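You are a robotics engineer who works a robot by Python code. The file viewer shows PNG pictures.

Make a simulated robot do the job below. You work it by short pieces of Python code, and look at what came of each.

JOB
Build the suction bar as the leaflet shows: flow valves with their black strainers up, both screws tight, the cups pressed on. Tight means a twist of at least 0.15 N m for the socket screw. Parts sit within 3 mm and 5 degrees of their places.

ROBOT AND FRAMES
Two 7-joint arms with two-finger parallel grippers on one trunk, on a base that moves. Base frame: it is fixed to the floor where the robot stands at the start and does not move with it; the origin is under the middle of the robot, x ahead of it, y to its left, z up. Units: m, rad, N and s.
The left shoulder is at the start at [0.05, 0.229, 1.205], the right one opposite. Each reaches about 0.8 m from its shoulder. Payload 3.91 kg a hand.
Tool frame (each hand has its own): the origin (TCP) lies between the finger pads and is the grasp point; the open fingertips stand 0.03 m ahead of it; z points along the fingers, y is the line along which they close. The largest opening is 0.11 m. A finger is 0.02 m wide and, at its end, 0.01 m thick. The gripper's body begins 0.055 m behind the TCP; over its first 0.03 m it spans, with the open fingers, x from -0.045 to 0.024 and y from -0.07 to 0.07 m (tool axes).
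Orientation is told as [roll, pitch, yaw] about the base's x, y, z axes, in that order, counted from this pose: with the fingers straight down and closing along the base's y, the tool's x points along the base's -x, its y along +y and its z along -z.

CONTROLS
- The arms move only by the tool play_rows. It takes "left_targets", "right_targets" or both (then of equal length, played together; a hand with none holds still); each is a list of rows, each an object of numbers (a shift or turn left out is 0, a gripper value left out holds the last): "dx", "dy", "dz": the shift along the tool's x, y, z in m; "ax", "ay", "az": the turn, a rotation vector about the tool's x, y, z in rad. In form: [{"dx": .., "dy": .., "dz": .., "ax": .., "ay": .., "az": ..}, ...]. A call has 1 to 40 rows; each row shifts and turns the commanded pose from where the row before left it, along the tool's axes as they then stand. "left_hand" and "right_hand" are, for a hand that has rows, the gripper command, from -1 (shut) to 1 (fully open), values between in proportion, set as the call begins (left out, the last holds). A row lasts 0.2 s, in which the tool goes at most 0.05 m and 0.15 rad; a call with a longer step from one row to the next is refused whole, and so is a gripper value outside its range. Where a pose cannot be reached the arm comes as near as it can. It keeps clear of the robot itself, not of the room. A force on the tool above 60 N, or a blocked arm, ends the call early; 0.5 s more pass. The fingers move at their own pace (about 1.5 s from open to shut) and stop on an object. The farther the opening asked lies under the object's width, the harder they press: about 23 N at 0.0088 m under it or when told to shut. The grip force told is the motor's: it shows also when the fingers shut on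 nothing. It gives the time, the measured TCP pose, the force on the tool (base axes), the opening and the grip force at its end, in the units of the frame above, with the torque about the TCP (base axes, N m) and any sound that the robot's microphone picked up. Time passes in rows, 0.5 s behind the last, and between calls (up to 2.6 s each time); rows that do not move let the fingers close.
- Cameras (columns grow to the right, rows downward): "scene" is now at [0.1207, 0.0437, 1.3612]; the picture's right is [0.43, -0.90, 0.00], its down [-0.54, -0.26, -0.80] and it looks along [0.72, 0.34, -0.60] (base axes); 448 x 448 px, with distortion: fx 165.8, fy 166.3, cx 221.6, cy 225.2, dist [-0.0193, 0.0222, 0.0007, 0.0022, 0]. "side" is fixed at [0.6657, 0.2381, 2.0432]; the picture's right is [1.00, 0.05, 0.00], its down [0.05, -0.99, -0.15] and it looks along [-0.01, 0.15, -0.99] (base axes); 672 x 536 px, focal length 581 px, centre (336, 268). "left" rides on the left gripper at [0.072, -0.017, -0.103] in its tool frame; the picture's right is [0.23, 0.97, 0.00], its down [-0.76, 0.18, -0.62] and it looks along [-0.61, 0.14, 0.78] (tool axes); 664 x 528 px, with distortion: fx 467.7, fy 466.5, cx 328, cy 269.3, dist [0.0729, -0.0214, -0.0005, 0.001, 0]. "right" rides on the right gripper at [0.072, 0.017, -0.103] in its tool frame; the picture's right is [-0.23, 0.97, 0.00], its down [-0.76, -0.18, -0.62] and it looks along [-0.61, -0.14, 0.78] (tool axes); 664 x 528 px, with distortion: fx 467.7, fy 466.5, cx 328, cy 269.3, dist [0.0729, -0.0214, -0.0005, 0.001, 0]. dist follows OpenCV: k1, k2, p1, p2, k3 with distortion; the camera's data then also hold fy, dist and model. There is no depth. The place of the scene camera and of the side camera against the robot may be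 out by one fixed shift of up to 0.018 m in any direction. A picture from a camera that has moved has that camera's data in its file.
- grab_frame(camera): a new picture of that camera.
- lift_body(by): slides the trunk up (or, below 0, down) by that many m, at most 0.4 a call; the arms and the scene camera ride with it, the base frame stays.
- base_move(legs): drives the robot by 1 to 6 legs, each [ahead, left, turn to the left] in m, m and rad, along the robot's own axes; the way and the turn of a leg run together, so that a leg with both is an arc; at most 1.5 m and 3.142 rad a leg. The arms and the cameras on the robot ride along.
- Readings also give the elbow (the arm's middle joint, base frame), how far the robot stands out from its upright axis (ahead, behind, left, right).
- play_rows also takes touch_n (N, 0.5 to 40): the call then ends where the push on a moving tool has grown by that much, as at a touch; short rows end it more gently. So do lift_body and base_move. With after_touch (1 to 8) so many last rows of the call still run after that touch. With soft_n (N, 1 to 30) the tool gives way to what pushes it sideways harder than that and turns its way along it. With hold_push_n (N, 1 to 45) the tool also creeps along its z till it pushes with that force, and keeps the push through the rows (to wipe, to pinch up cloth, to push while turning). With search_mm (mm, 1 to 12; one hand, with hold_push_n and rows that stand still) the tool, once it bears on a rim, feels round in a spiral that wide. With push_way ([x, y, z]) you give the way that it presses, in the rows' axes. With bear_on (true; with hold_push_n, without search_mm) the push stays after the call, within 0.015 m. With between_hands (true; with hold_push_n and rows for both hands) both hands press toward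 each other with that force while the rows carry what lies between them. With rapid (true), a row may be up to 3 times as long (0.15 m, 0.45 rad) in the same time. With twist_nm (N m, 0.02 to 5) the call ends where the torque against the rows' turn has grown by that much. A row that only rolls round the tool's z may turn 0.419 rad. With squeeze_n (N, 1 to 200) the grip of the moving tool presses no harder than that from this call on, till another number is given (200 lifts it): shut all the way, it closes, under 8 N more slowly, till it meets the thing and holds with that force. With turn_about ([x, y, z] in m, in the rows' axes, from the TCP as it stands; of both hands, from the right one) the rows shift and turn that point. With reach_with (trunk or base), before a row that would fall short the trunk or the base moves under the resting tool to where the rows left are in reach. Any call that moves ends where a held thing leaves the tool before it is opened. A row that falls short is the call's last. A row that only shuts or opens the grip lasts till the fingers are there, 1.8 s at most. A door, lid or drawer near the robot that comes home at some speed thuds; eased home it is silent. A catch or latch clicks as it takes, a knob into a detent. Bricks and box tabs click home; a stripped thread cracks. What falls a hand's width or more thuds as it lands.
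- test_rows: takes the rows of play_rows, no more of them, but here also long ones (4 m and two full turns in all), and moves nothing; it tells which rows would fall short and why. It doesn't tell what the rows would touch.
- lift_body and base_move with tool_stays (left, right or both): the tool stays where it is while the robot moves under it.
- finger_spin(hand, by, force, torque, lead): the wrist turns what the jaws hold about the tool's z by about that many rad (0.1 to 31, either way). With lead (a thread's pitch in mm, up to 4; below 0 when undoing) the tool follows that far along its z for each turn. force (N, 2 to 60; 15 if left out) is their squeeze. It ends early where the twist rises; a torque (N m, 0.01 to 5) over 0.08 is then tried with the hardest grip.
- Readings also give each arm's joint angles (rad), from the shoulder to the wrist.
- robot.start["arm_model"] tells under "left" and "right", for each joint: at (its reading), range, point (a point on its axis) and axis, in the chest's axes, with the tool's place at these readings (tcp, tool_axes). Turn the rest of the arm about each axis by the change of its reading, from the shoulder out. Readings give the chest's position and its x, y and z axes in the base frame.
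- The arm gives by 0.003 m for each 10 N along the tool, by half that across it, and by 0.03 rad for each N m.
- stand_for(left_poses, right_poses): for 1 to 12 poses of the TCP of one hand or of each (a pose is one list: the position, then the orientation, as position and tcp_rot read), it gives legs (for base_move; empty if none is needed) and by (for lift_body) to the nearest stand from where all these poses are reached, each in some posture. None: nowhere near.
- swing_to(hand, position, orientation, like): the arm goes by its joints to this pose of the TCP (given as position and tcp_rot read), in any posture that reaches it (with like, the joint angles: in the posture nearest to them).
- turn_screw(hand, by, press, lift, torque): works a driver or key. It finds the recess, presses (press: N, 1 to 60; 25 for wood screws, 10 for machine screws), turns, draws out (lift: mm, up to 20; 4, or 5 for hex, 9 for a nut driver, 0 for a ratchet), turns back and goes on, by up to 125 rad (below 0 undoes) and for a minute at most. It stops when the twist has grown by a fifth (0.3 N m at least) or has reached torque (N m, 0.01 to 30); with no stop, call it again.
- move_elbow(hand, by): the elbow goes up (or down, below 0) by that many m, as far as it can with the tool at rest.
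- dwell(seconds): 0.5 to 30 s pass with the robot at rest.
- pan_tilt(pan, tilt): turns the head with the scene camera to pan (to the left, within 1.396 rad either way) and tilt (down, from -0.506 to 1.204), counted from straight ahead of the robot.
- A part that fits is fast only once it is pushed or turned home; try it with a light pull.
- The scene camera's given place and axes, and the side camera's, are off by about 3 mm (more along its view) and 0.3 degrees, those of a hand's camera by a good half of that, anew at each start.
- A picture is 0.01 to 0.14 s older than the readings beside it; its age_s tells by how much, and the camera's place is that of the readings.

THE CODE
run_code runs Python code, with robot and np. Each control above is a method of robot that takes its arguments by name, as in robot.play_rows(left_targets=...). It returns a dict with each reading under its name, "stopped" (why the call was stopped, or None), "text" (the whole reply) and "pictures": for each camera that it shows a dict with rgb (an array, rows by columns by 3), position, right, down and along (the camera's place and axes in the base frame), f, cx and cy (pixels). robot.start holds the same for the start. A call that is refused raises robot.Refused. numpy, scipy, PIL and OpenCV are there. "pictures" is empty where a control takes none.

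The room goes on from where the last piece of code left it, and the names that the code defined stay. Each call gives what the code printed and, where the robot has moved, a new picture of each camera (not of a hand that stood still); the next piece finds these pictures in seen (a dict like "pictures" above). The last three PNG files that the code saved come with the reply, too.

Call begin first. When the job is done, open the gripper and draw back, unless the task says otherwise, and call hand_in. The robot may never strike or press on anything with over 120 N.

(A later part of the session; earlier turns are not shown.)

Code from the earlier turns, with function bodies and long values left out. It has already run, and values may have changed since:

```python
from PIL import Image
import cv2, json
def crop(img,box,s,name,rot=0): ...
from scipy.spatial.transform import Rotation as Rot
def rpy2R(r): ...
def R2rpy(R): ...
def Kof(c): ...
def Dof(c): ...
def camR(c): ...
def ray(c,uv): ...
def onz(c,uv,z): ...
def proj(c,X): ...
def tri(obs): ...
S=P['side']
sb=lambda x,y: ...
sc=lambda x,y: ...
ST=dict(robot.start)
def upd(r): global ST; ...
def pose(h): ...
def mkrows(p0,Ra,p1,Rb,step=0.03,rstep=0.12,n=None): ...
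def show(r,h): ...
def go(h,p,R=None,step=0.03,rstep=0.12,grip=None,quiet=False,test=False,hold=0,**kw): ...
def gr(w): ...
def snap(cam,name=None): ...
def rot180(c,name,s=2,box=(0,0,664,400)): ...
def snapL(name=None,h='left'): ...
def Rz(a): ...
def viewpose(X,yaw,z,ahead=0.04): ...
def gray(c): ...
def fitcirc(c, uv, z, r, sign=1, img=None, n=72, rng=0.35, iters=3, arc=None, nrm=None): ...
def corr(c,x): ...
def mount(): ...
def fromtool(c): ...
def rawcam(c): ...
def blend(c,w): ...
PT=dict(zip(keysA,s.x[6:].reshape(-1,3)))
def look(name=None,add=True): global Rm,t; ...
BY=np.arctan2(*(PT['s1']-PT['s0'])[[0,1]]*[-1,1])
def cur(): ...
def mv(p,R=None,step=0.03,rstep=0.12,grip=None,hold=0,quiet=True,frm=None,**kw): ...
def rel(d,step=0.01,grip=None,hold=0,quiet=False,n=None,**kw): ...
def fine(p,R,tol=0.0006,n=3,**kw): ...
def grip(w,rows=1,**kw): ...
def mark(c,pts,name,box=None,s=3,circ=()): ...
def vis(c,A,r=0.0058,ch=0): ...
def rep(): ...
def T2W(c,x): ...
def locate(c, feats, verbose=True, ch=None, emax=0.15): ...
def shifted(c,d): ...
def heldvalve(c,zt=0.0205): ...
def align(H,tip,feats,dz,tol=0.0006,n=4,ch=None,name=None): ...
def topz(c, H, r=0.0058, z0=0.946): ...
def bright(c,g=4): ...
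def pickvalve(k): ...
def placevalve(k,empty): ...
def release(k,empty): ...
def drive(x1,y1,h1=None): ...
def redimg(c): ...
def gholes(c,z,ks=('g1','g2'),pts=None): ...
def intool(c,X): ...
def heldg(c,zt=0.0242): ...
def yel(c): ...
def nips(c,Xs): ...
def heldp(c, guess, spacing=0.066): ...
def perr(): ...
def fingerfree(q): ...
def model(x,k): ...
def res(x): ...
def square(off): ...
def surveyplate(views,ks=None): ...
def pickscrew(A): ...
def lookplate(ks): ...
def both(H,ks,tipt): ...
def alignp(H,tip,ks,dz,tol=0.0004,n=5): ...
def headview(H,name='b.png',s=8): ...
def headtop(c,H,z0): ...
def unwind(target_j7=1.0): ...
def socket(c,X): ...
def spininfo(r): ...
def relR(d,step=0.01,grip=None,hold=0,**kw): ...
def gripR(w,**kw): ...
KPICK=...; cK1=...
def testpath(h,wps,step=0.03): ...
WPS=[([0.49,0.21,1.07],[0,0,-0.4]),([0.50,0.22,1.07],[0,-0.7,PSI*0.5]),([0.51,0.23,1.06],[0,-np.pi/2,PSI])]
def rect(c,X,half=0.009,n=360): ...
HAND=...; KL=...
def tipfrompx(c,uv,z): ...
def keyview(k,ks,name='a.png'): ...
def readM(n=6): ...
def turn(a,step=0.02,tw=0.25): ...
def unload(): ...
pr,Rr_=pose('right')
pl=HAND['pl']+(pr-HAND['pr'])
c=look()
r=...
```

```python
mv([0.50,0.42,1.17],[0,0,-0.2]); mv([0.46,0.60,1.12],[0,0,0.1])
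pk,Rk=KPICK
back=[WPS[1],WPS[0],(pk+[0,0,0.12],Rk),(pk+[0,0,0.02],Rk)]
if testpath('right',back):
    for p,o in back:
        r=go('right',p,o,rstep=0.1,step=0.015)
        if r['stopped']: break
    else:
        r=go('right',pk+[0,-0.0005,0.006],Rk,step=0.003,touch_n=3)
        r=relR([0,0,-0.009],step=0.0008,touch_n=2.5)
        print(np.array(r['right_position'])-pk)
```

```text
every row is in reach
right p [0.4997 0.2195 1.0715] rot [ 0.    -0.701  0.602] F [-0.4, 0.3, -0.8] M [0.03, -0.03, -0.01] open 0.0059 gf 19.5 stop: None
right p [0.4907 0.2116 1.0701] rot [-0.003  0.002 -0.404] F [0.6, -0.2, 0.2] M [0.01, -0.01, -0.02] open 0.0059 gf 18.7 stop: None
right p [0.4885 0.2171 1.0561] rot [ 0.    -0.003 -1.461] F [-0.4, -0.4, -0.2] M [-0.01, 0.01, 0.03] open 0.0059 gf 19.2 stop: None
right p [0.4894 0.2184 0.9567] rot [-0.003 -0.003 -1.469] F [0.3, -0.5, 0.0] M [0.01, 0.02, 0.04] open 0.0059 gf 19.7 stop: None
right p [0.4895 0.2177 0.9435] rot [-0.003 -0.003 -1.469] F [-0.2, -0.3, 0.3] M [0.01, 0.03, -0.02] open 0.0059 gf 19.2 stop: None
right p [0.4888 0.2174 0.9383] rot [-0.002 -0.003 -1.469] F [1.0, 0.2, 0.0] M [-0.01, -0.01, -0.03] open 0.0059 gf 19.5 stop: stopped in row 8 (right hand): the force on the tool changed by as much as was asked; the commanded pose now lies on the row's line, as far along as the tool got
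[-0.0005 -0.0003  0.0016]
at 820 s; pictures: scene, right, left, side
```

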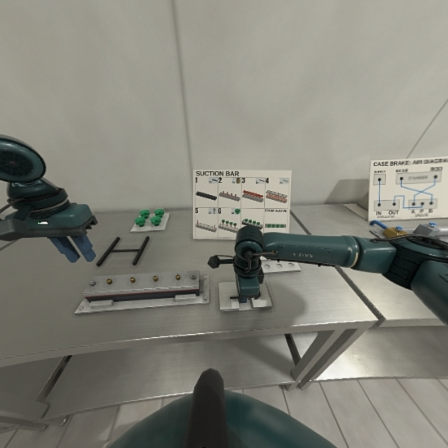

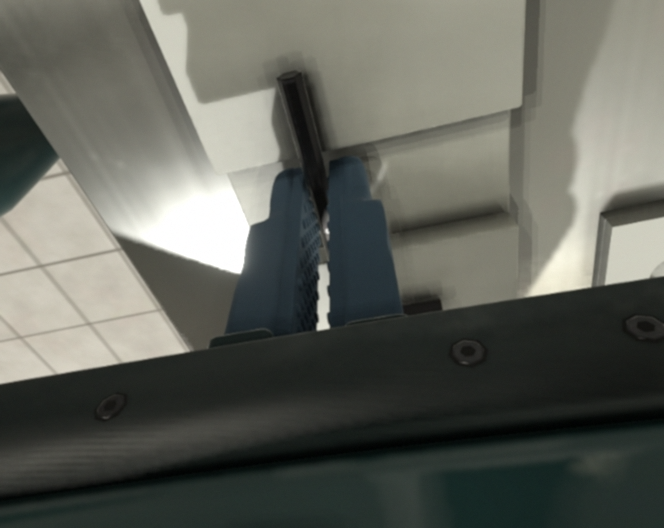

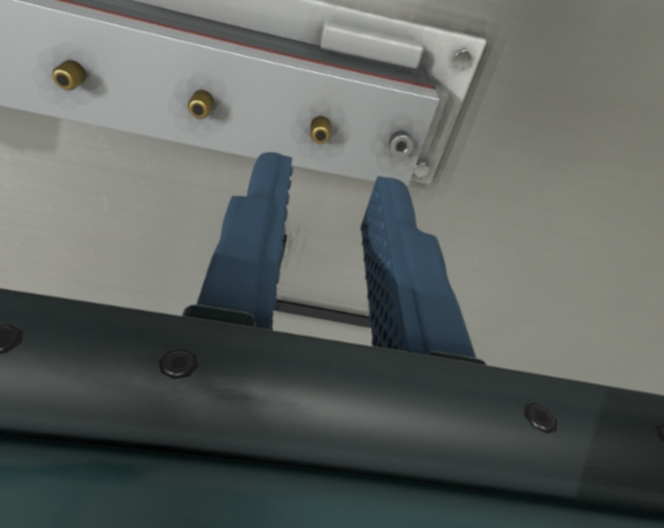

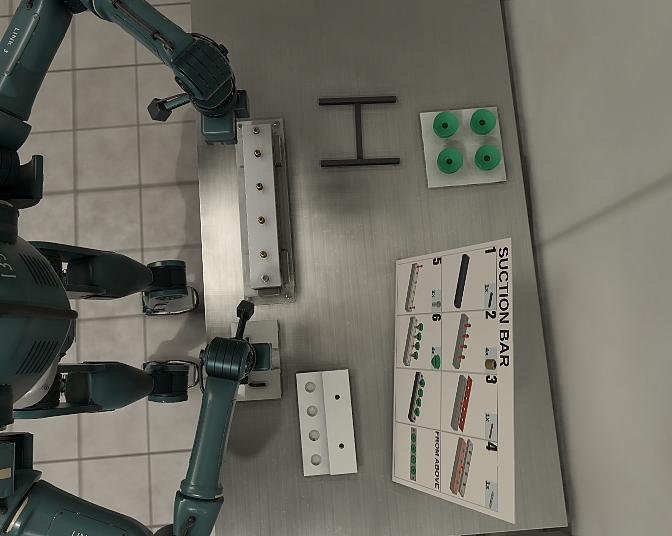

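```python
gripR(0.03); relR([0,0,0.06],step=0.008)
cr=snap('right'); Image.fromarray(cr['rgb']).save('a.png')
go('right',[0.42,0.10,1.08],[0,0,-0.7],quiet=True); go('right',[0.36,0.02,1.10],[0,0,0.0],grip=1)
sd=snap('side')
for k_,uv in [('n0',(263.5,254.3)),('n3',(257.8,153.3))]: print(k_,onz(sd,uv,0.9752)-PT[k_])
CUP={}
for k_,b in [('c0',sb(790,297)),('c1',sb(920,285)),('c2',sb(805,422)),('c3',sb(937,411))]:
    CUP[k_]=onz(S,b,0.94); print(k_,CUP[k_])
for th in (0.3,0.45,0.6):
    print(th,robot.stand_for(left_poses=[[0.94-0.02*np.sin(th),0.70,0.96,0,-th,0.1],[0.95-0.02*np.sin(th),0.63,0.96,0,-th,0.0]])['text'].replace('\n',' '))
```

```text
right p [0.4889 0.2174 0.9383] rot [-0.001 -0.003 -1.459] F [0.7, 0.6, 0.2] M [-0.02, 0.01, 0.02] open 0.03 gf 0.1 stop: None
right p [0.4901 0.2161 0.9982] rot [-0.001 -0.003 -1.459] F [0.3, 0.4, 0.6] M [-0.01, 0.0, -0.02] open 0.03 gf 0.1 stop: None
right p [0.3618 0.0207 1.1003] rot [-0.01   0.004  0.007] F [-0.8, 0.9, -0.2] M [0.02, 0.02, 0.0] open 0.1099 gf 0.1 stop: None
n0 [0.0093 0.0028 0.    ]
n3 [0.0099 0.0013 0.    ]
c0 [0.8628 0.6982 0.94  ]
c1 [0.9366 0.7089 0.94  ]
c2 [0.8727 0.6247 0.94  ]
c3 [0.9469 0.6347 0.94  ]
0.3 legs: None by: None
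0.45 legs: None by: None
0.6 legs: [[0.0, 0.225, 0.0], [0.0, 0.0, -1.047]] by: -0.1
at 827 s; pictures: scene, right, side, a.png
```

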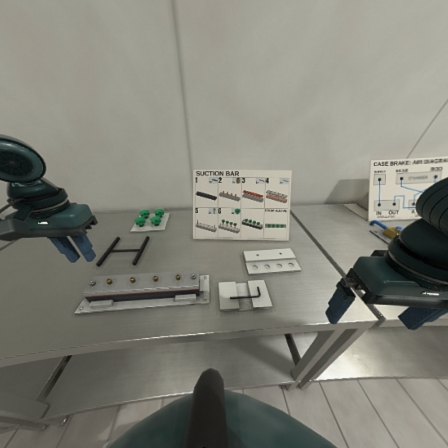

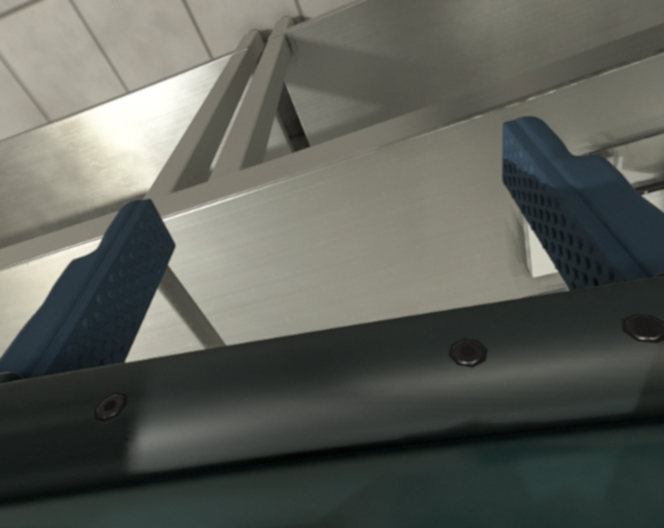

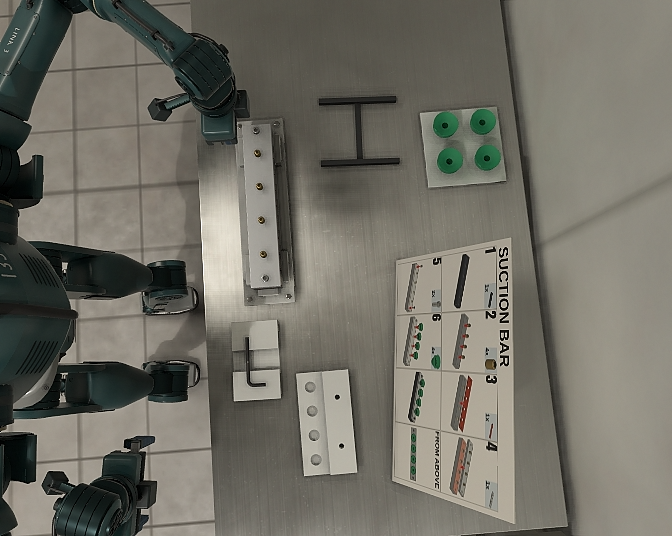

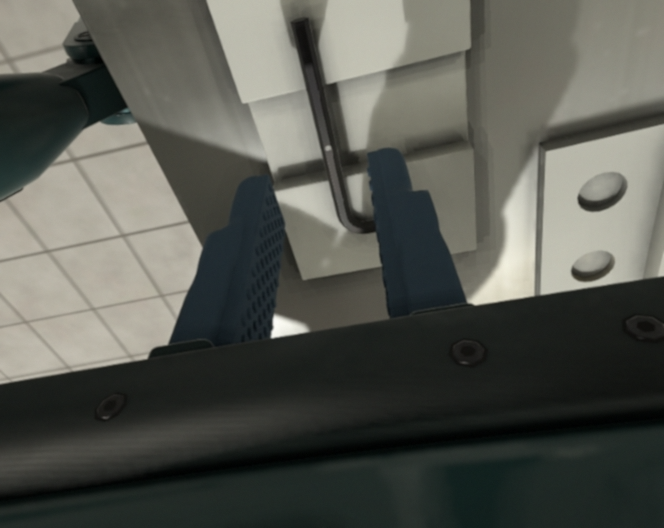

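```python
for k_ in CUP: CUP[k_]=CUP[k_]-[0.0095,0.002,0]
drive(0.055,0.525,-0.95)
print(ST['left_position'],ST['left_tcp_rot'],ST['right_position'],ST['left_joint angles'])
upd(robot.pan_tilt(pan=0.9,tilt=0.6))
mv([0.60,0.50,1.10],[0,-0.1,-0.2],grip=gr(0.08))
for k_ in CUP:
    for th in (0,0.2,0.35,0.5):
        X=CUP[k_]; R=rpy2R([0,-th,0.05]); print(k_,th,end=' ')
        p0,Ra=pose('left'); rows=mkrows(p0,Ra,X-R@[0,0,0.02]+[0,0,0.06],R,0.1,0.3)+mkrows(np.zeros(3),R,np.array([0,0,-0.06]),R,0.1,0.3)
        print(robot.test_rows(left_targets=rows)['text'][:160])
```

```text
base [0.0517, 0.525, -0.937] None
[0.543, 0.3698, 1.1189] [0.0, -0.001, -0.938] [-0.0072, 0.1606, 1.1003] [1.813, 1.129, -1.529, 1.909, 1.758, -1.78, 0.803]
c0 0 every row is in reach
c0 0.2 every row is in reach
c0 0.35 every row is in reach
c0 0.5 every row is in reach
c1 0 left hand would fall short: row 4, 5 (row 4: the arm is stretched; short by 0.06 m and 0.035 rad; no clear posture reaches the last pose from here; it does with
c1 0.2 left hand would fall short: row 4, 5 (row 4: joint 4 at its end (1 is at the shoulder); short by 0.014 m and 0.0 rad; no clear posture reaches the last pose fro
c1 0.35 every row is in reach
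c1 0.5 every row is in reach
c2 0 every row is in reach
c2 0.2 every row is in reach
c2 0.35 every row is in reach
c2 0.5 every row is in reach
c3 0 left hand would fall short: row 4, 5 (row 4: the arm is stretched; short by 0.063 m and 0.052 rad; no clear posture reaches the last pose from here; it does wit
c3 0.2 left hand would fall short: row 4, 5 (row 4: the arm is stretched; short by 0.019 m and 0.017 rad; no clear posture reaches the last pose from here; it does wit
c3 0.35 every row is in reach
c3 0.5 every row is in reach
at 836 s; pictures: scene, right, left, side
```

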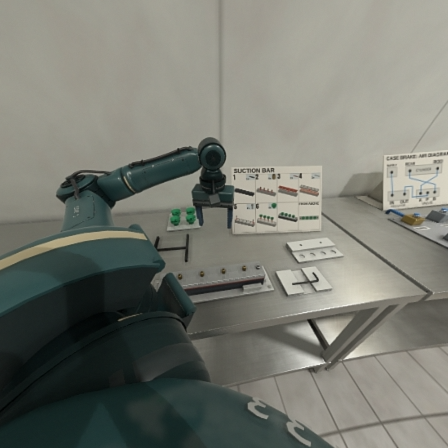

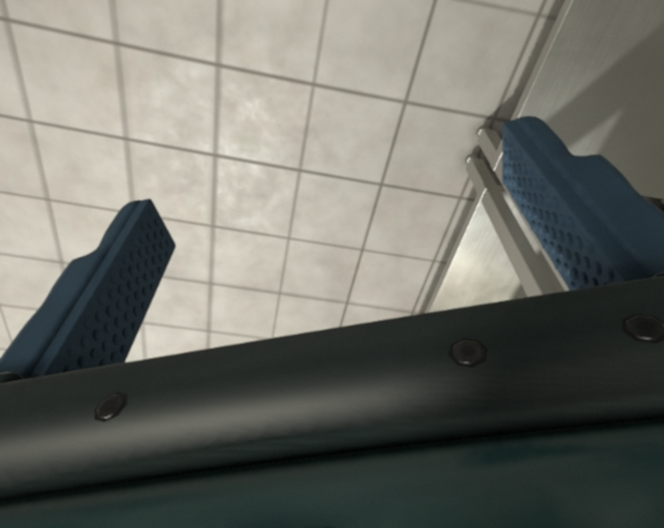

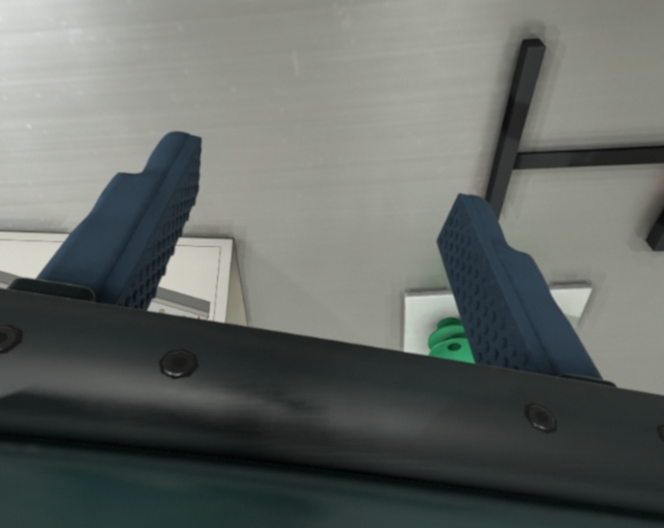

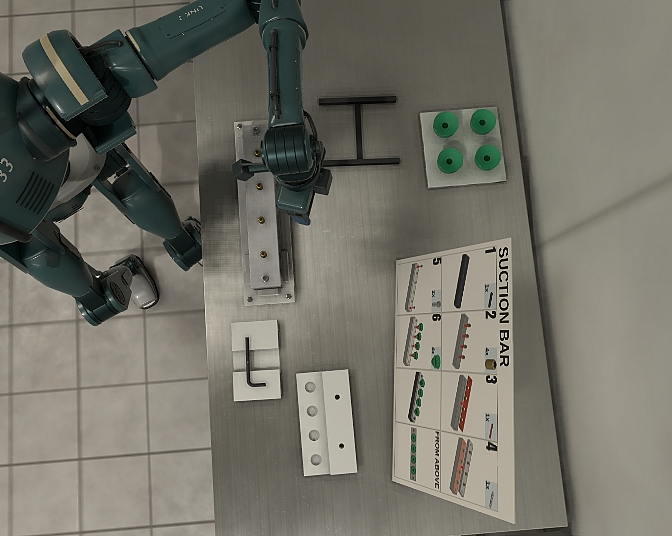

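```python
CV=[]
for p,o in [([0.78,0.65,1.02],[0,-0.15,0.0]),([0.83,0.72,1.03],[0,-0.2,-0.7]),([0.83,0.61,1.03],[0,-0.25,0.7]),([0.76,0.66,0.99],[0,-0.7,0.0])]:
    if testpath('left',[(p,o)]):
        mv(p,o,hold=2,grip=1); CV.append(look('v%d.png'%len(CV))); print(ST['left_joint angles'])
```

```text
every row is in reach
[1.588, 1.71, -1.571, 1.44, 1.478, -1.471, 0.668]
every row is in reach
[1.585, 1.682, -1.524, 1.044, 1.613, -1.44, -0.408]
every row is in reach
[1.501, 1.44, -1.442, 1.169, 1.297, -1.573, 1.368]
every row is in reach
[1.436, 1.977, -1.686, 1.943, 0.86, -0.965, 1.196]
at 846 s; pictures: scene, left, side, v1.png, v2.png, v3.png
```

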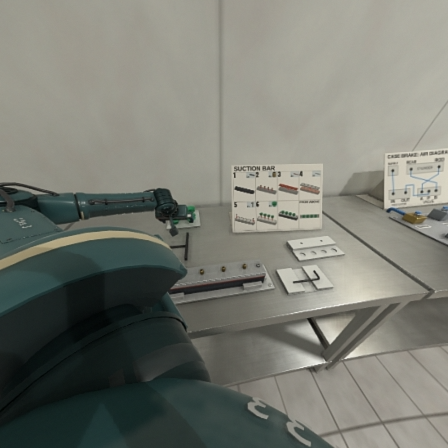

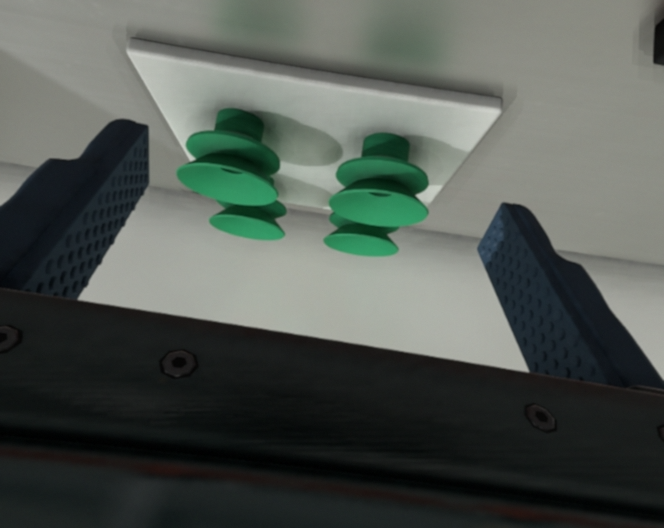

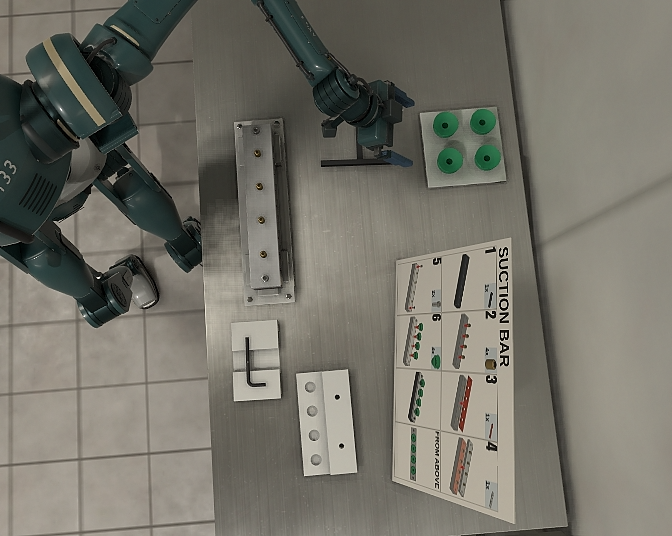

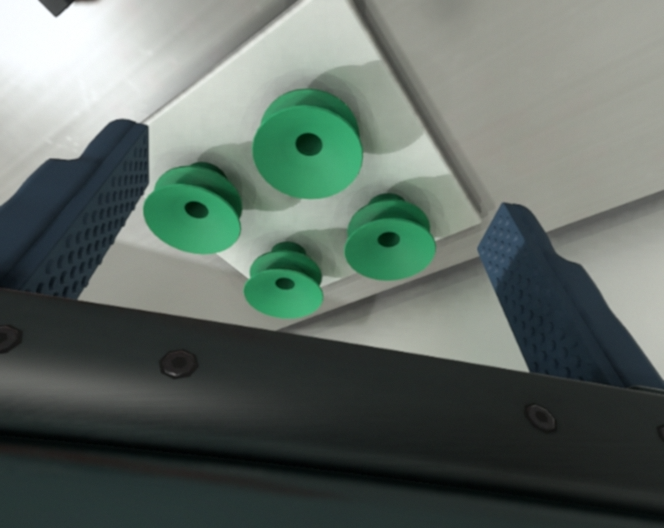

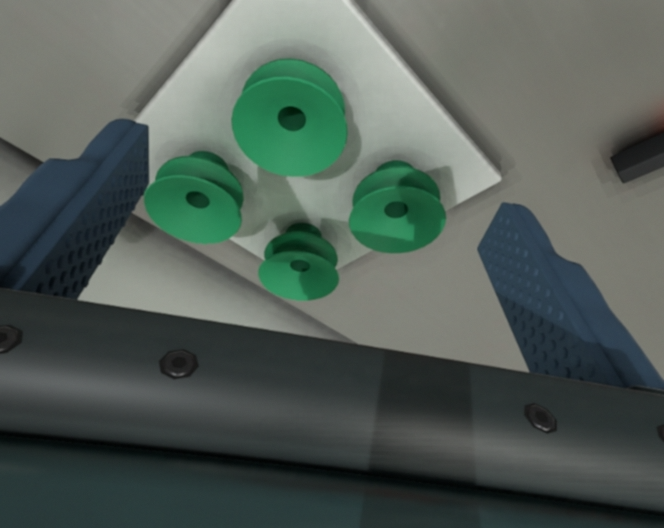

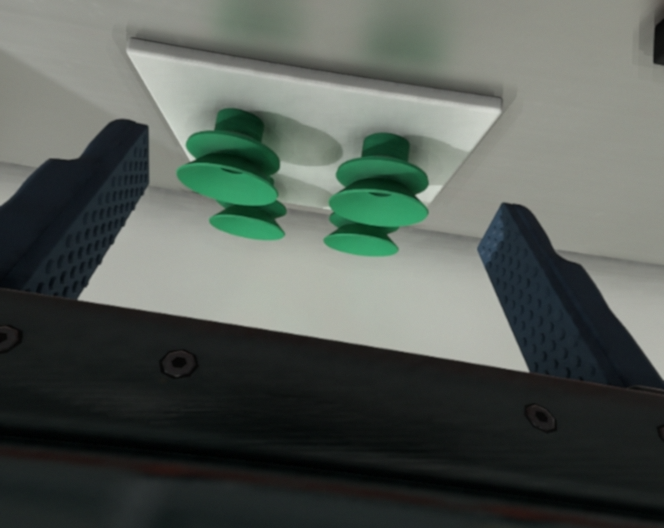

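```python
oc={1:{'c0':(309,144),'c2':(196,209),'c1':(389,239),'c3':(285,283)},2:{'c2':(291,118),'c3':(198,199),'c0':(396,209),'c1':(300,265)}}
O=[]
for i,d in oc.items():
    for k_,uv in d.items():
        C,r_,q,e=fitcirc(CV[i],uv,0.935,0.0057,img=CV[i]['rgb'][...,1].astype(float),n=36); O.append((i,k_,q)); print(i,k_,C,round(r_,5),round(e,3))
BORE={}
for k_ in CUP:
    BORE[k_],e=tri([(CV[i],q) for i,k2,q in O if k2==k_]); print(k_,BORE[k_],e)
def green(c): a=c['rgb'].astype(float); return 200*(a[...,1]-a[...,0])/(a[...,0]+a[...,1]+20)
zb=np.mean([BORE[k_][2] for k_ in BORE])
X=BORE['c0'].copy(); X[2]=zb
prof=[(0.009,0.0232),(-0.0085,0.0225),(-0.030,0.0115)]
for j,(cc,box) in enumerate([(CV[3],(315,120,445,250)),(CV[1],(240,75,375,210))]):
    mark(cc,[X],'ab'[j]+'.png',box,s=7,circ=[(X+[0,0,dz],r_) for dz,r_ in prof])
print('tray',tri([(CV[3],(501,108)),(CV[2],(501,180))]))
```

```text
1 c0 [0.855  0.6931 0.935 ] 0.00617 0.023
1 c2 [0.8647 0.619  0.935 ] 0.00608 0.026
1 c1 [0.9296 0.7028 0.935 ] 0.00612 0.019
1 c3 [0.9392 0.6286 0.935 ] 0.00604 0.023
2 c2 [0.8644 0.6197 0.935 ] 0.00622 0.024
2 c3 [0.9383 0.6295 0.935 ] 0.00618 0.029
2 c0 [0.8546 0.6941 0.935 ] 0.00624 0.033
2 c1 [0.9288 0.7039 0.935 ] 0.00615 0.057
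c0 [0.8543 0.6934 0.9359] [0.0001 0.0001]
c1 [0.9283 0.7032 0.936 ] [0.0003 0.0003]
c2 [0.8642 0.6195 0.9355] [0.0001 0.0001]
c3 [0.9381 0.6293 0.9357] [0.0003 0.0003]
tray (array([0.8074, 0.7297, 0.9075]), array([0.0012, 0.0012]))
at 846 s; pictures: a.png, b.png
```

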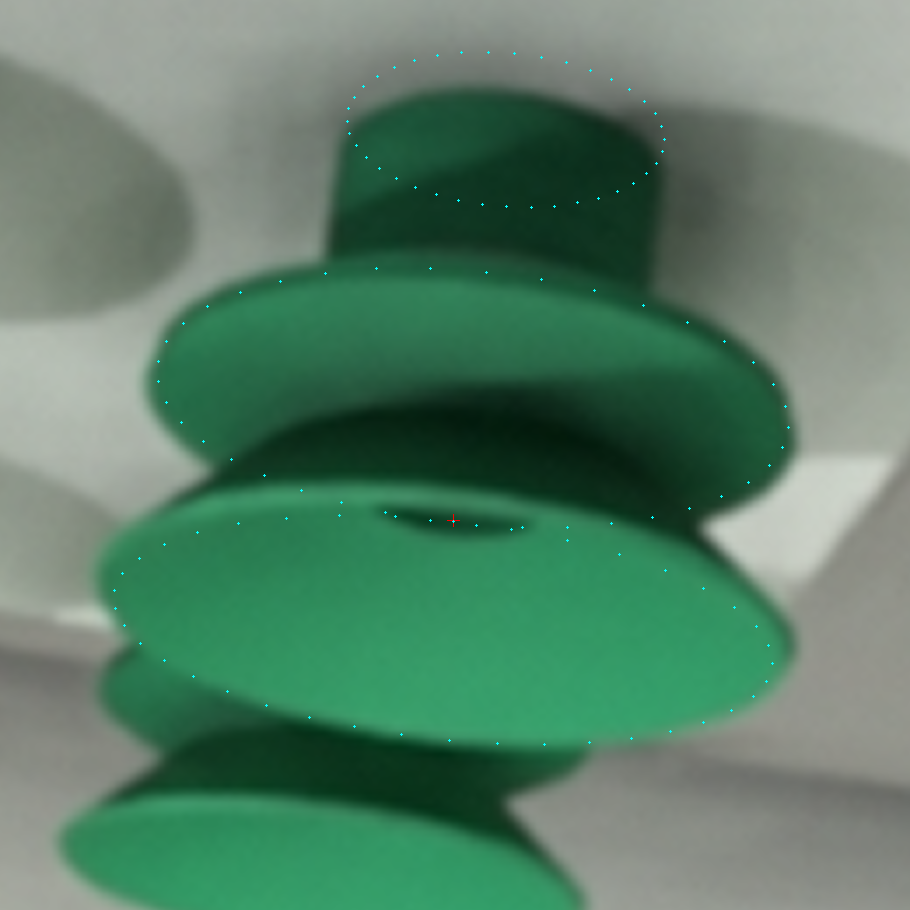

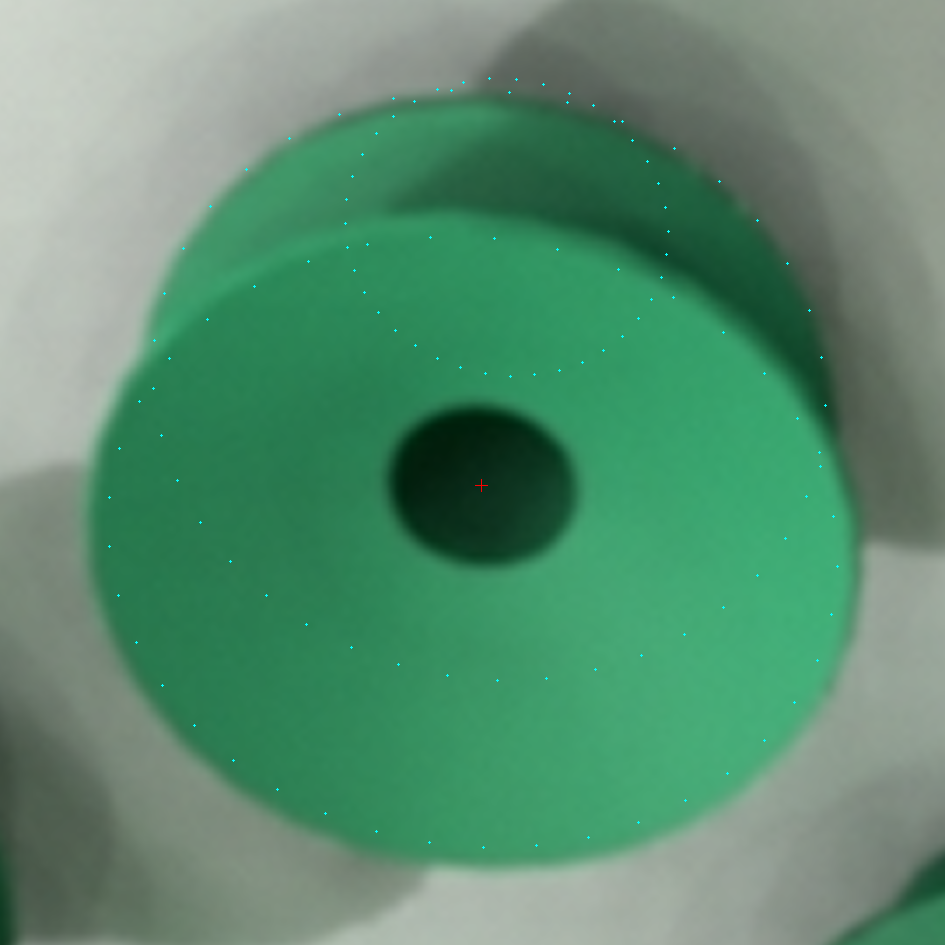

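```python
for k_ in BORE: BORE[k_][2]=0.9357
TY=0.133
def bore(c,X):
    C,r_,q,e=fitcirc(c,proj(c,X),X[2],0.0061,img=c['rgb'][...,1].astype(float),n=36,iters=4); return C,r_,e
for nk in ['n0','n1','n2','n3']:
    for th,yw in ((0,BY-np.pi/2),(0.35,BY-np.pi/2)):
        R=rpy2R([0,-th,yw]); X=PT[nk]; print(nk,th,round(yw,2),end=' ')
        p0,Ra=pose('left'); rows=mkrows(p0,Ra,np.r_[X[:2],1.06],R,0.1,0.3)+mkrows(np.zeros(3),R,np.array([0,0,-0.055]),R,0.1,0.3)
        print(robot.test_rows(left_targets=rows)['text'][:150])
def hovercup(ck,th,yaw=TY,G=None):
    R=rpy2R([0,-th,yaw]); X=BORE[ck]
    G=np.array([0,-0.0007,0.0163]) if G is None else G
    tg=X-R@G
    mv(tg+[-0.02,0,0.065],R,grip=gr(0.062))
    mv(tg+[0,0,0.035],R,step=0.008)
    for i in range(3):
        c=look(); C,r_,e_=bore(c,X); e=C-T2W(c,G); print('  ',e*1000,round(r_,4),round(e_,3))
        if np.linalg.norm(e[:2])<0.001: break
        rel([0.7*e[0],0.7*e[1],0],quiet=True)
    return c,e,R,G
c,e,R,G=hovercup('c2',0.0)
```

```text
n0 0 -1.45 every row is in reach
n0 0.35 -1.45 every row is in reach
n1 0 -1.45 every row is in reach
n1 0.35 -1.45 every row is in reach
n2 0 -1.45 every row is in reach
n2 0.35 -1.45 left hand would fall short: row 6 (row 6: joint 4 at its end (1 is at the shoulder); short by 0.056 m and 0.0 rad; the last pose is in reach with the 
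n3 0 -1.45 left hand would fall short: row 7 (row 7: joint 4 at its end (1 is at the shoulder); short by 0.046 m and 0.0 rad; the last pose is in reach with the 
n3 0.35 -1.45 left hand would fall short: row 5, 6 (row 5: joint 4 at its end (1 is at the shoulder); short by 0.006 m and 0.017 rad; the last pose is in reach with
   [ -0.5494   0.0395 -33.2949] 0.0062 0.019
at 849 s; pictures: scene, left, side
```

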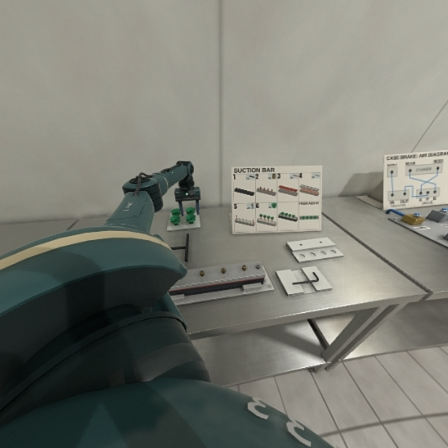

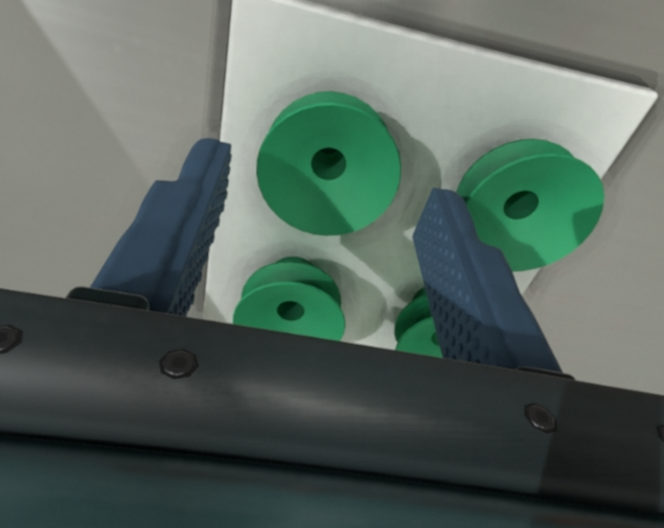

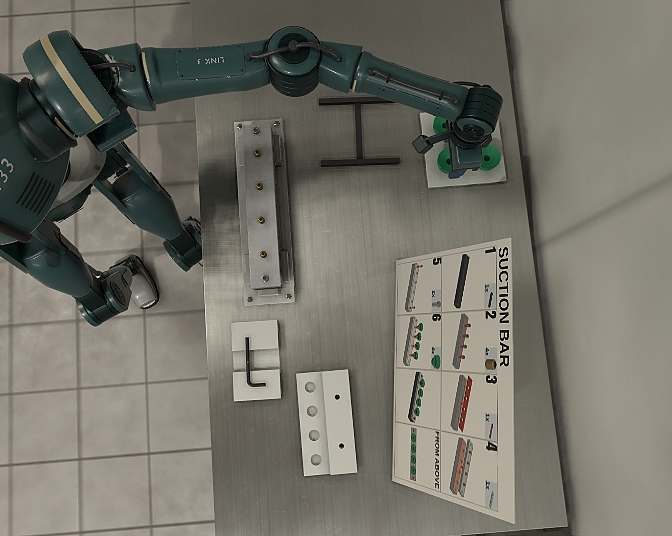

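```python
def gripcup(ck,c,e,R,G):
    X=BORE[ck]
    r=rel([0.6*e[0],0.6*e[1],e[2]],step=0.004,touch_n=3)
    if r['stopped']: return None
    c=look(); C,r_,e_=bore(c,X); print('  before',intool(c,C)*1000,R2rpy(c['R']))
    grip(None,squeeze_n=200); r=upd(robot.dwell(seconds=0.6)); show(r,'left')
    c=look(); C,r_,e_=bore(c,X); hb=intool(c,C); up=c['R'].T@np.array([0,0,1.]); print('  gripped',hb*1000,up)
    rel([0,0,0.012],step=0.003,quiet=True); rel([0,0,0.045],step=0.008)
    c=look(); C,r_,e_=bore(c,T2W(c,hb)); print('  lifted',intool(c,C)*1000,r_,e_)
    cupmark(c,C,c['R']@up)
    return intool(c,C),up
def cupmark(c,C,upw,name='a.png',extra=()):
    Rc=Rot.align_vectors([upw],[[0,0,1]])[0].as_matrix(); q=proj(c,C).astype(int)
    mark(c,[C]+list(extra),name,(q[0]-115,max(0,q[1]-125),q[0]+115,q[1]+115),s=4,circ=[(C+upw*dz,r_,Rc) for dz,r_ in [(0,0.0061),(0.008,0.0245),(-0.0085,0.023)]])
hb,up=gripcup('c2',c,e,R,G)
```

```text
left p [0.8641 0.6192 0.9517] rot [-0.002  0.002  0.138] F [-0.4, -0.1, -0.4] M [0.02, -0.03, -0.01] open 0.0626 gf 0.0 stop: None
  before [-0.2695 -0.2824 16.7871] [-0.0015  0.0014  0.1368]
left p [0.8641 0.6192 0.9518] rot [-0.002  0.002  0.138] F [0.2, 0.0, -0.5] M [0.0, 0.0, -0.01] open 0.0481 gf 23.2 stop: None
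left p [0.8641 0.6192 0.9518] rot [-0.002  0.002  0.138] F [-0.6, 0.1, 0.3] M [-0.01, 0.03, -0.02] open 0.0481 gf 23.1 stop: None
  gripped [-0.3555 -0.7587 16.8959] [ 0.0013 -0.0016 -1.    ]
left p [0.8641 0.6178 1.0089] rot [-0.002  0.002  0.138] F [0.1, -0.3, 0.2] M [-0.02, 0.01, -0.03] open 0.0481 gf 22.7 stop: None
  lifted [-0.3709 -0.7592 16.8959] 0.006244331046546681 0.023381381865198152
at 856 s; pictures: scene, left, side, a.png
```

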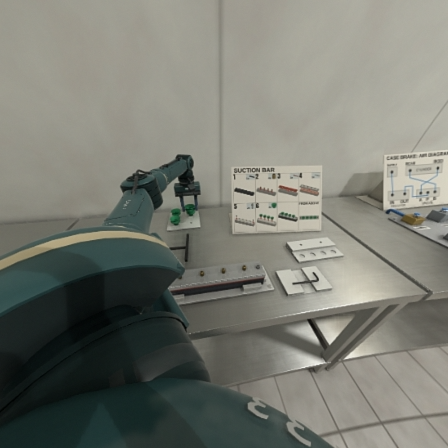

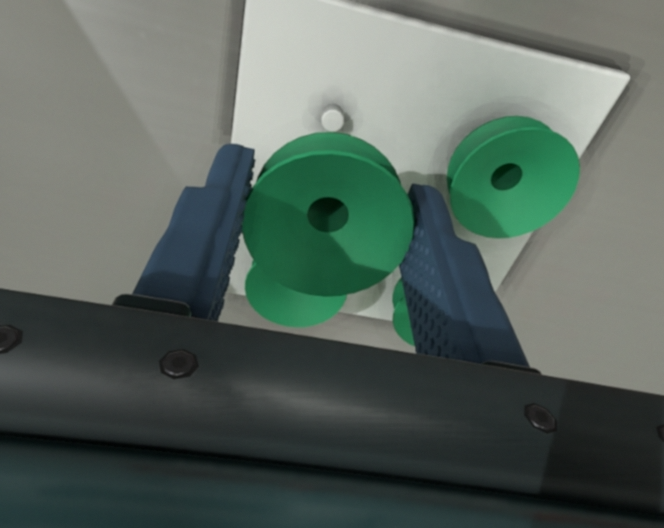

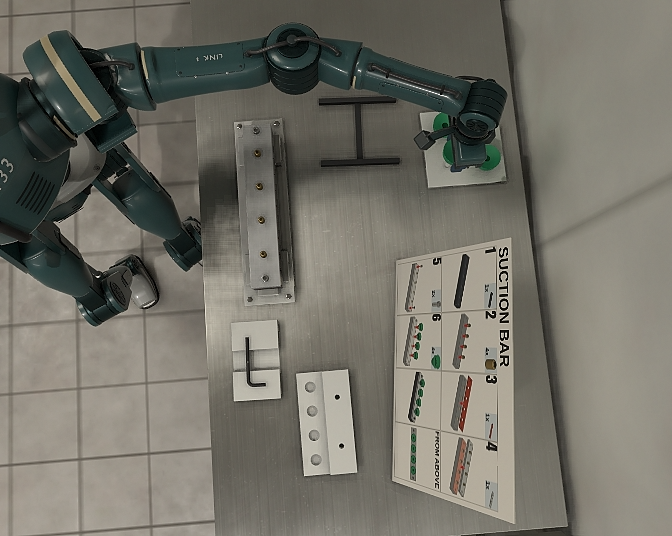

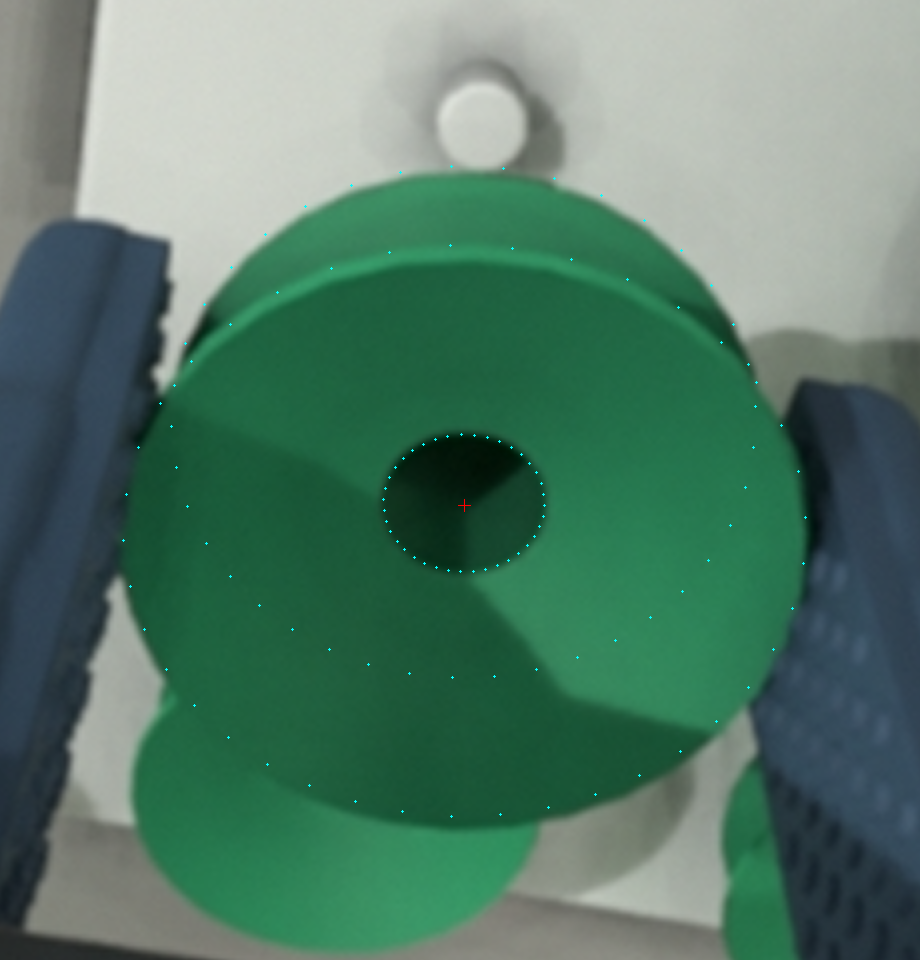

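```python
mv([0.75,0.58,1.07],[0,0,-0.1]); mv([0.62,0.42,1.08],[0,0,-0.45])
drive(*ST['robot x, y, heading'][:2],-0.3)
nk='n3'; RP=rpy2R([0,0,BY]); BOT=hb-up*0.0277
tg=PT[nk]-RP@BOT
mv(tg+[0,0,0.04],RP,step=0.02)
print(ST['right_position'],ST['right_tcp_rot'],ST['left_elbow'])
if testpath('right',[([0.28,0.33,1.06],[0,-0.4,0.2]),([0.33,0.46,1.0],[0,-0.8,0.65])]):
    go('right',[0.28,0.33,1.06],[0,-0.4,0.2],quiet=True); go('right',[0.33,0.46,1.0],[0,-0.8,0.65])
mv(tg+[0,0,0.012],RP,step=0.005,touch_n=3)
c=lookplate(['n1','n2']); print((T2W(c,BOT)-PT[nk])*1000,c.get('nf'))
cr=snap('right'); rot180(cr,'a.png')
```

```text
base [0.0532, 0.5273, -0.304] None
[0.2189, 0.194, 1.1004] [-0.012, 0.003, -0.404] [0.4292, 0.8947, 1.1865]
right hand would fall short: row 1, 2, 3, 4, 5 (row 1: joint 4 at its end (1 is at the shoulder); short by 0.049 m and 0.227 rad; the last pose is in reach with the trunk moved by 0.05 m; with reach_with the robot looks for a place from which the rows are in reach)
[ 1.1241  1.8203 12.9895] 1
at 866 s; pictures: scene, right, left, side, a.png
```

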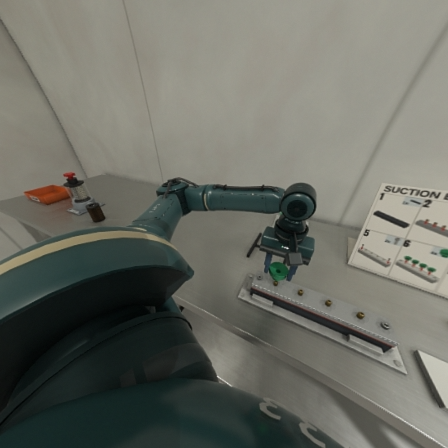

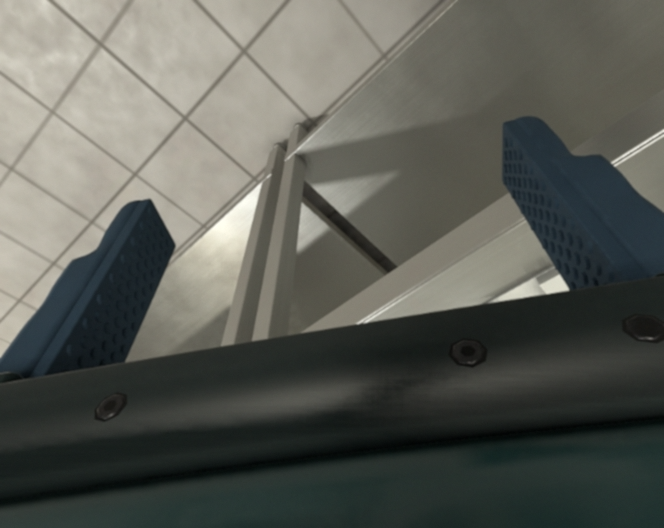

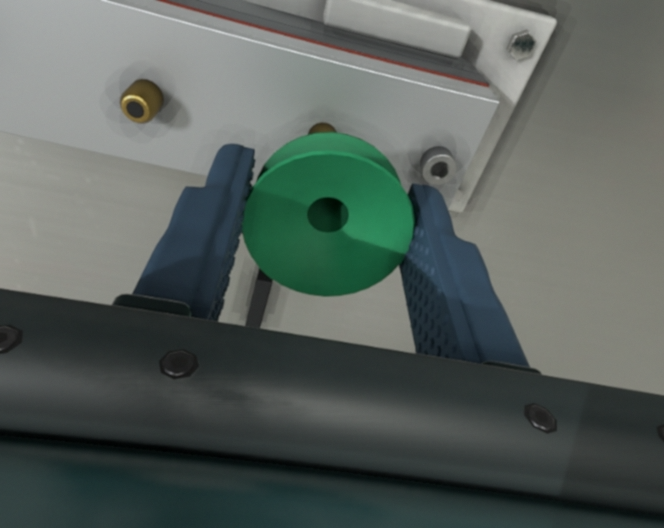

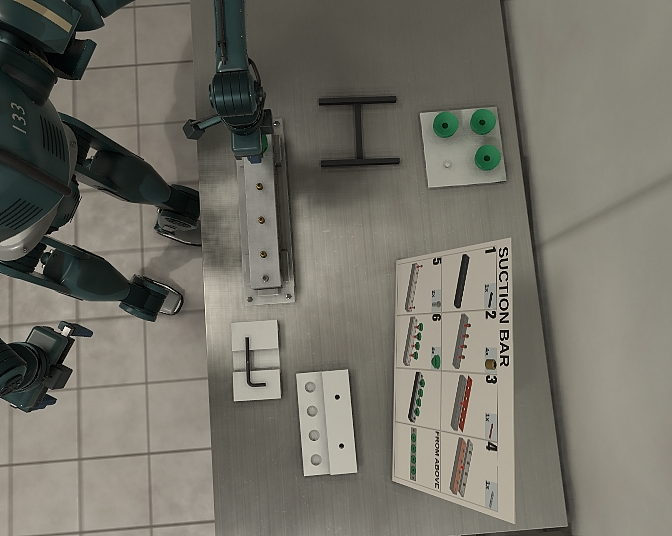

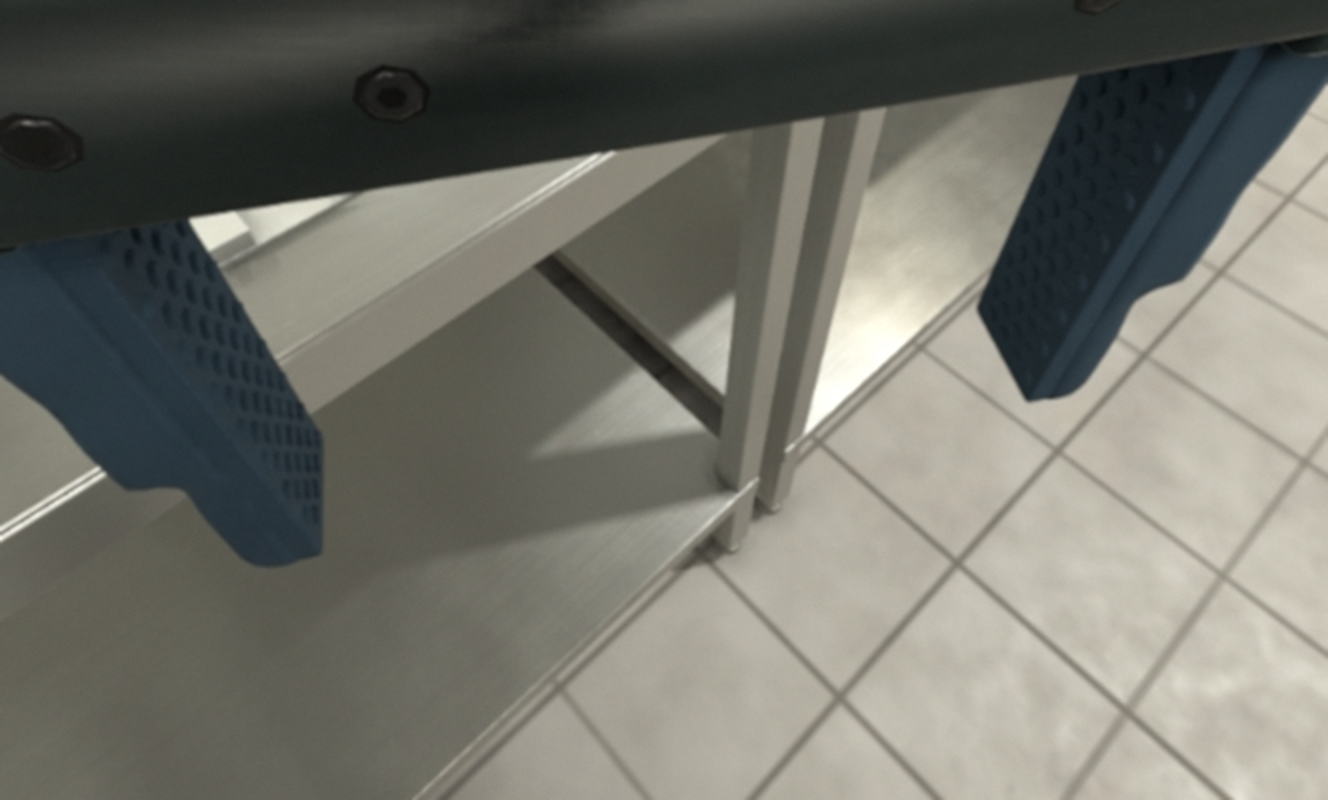

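```python
wp=[([0.36,0.28,1.08],[0,-0.2,0.1]),([0.385,0.44,1.005],[0,-0.78,0.8])]
if testpath('right',wp):
    for p,o in wp: go('right',p,o)
c,e=alignp(PT[nk],BOT,['n1','n2'],0.002,tol=0.0005)
def sideview(nk,name='b.png',s=6):
    cr=snap('right'); q=proj(cr,PT[nk]).astype(int)
    crop(cr['rgb'],(q[0]-90,q[1]-60,q[0]+90,q[1]+90),s,name,180); return cr
cr=sideview(nk,'a.png')
r=rel([0,0,-0.017],step=0.001,touch_n=4)
c=lookplate(['n1','n2']); print((T2W(c,BOT)-PT[nk])*1000); C,r_,e_=bore(c,T2W(c,hb)); print(intool(c,C)*1000)
cr=sideview(nk)
```

```text
every row is in reach
right p [0.3586 0.2771 1.0818] rot [ 0.    -0.198  0.097] F [0.5, -0.6, 0.8] M [0.04, -0.04, -0.01] open 0.1099 gf 0.1 stop: None
right p [0.3824 0.4433 1.0036] rot [-0.002 -0.785  0.811] F [-0.3, 0.2, 0.8] M [0.03, -0.02, 0.01] open 0.1099 gf 0.1 stop: None
  align 0 [ -1.2933  -1.7427 -10.9879] 1
  align 1 [-1.4516 -1.1174 -0.3863] 1
  align 2 [-0.4915 -0.6089 -0.2336] 1
  align 3 [ 1.1345  0.0166 -1.7067] 1
  align 4 [0.2842 0.9297 0.8089] 1
  align 5 [-0.6303  0.5217  1.0963] 1
left p [0.4883 0.6071 1.0051] rot [ 0.002 -0.004  0.116] F [-1.3, -0.5, 2.4] M [-0.05, 0.04, -0.03] open 0.0481 gf 23.8 stop: None
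[  0.6177  -0.2007 -15.2525]
[-0.2478 -0.769  16.8954]
at 876 s; pictures: scene, right, left, side, a.png, b.png
```

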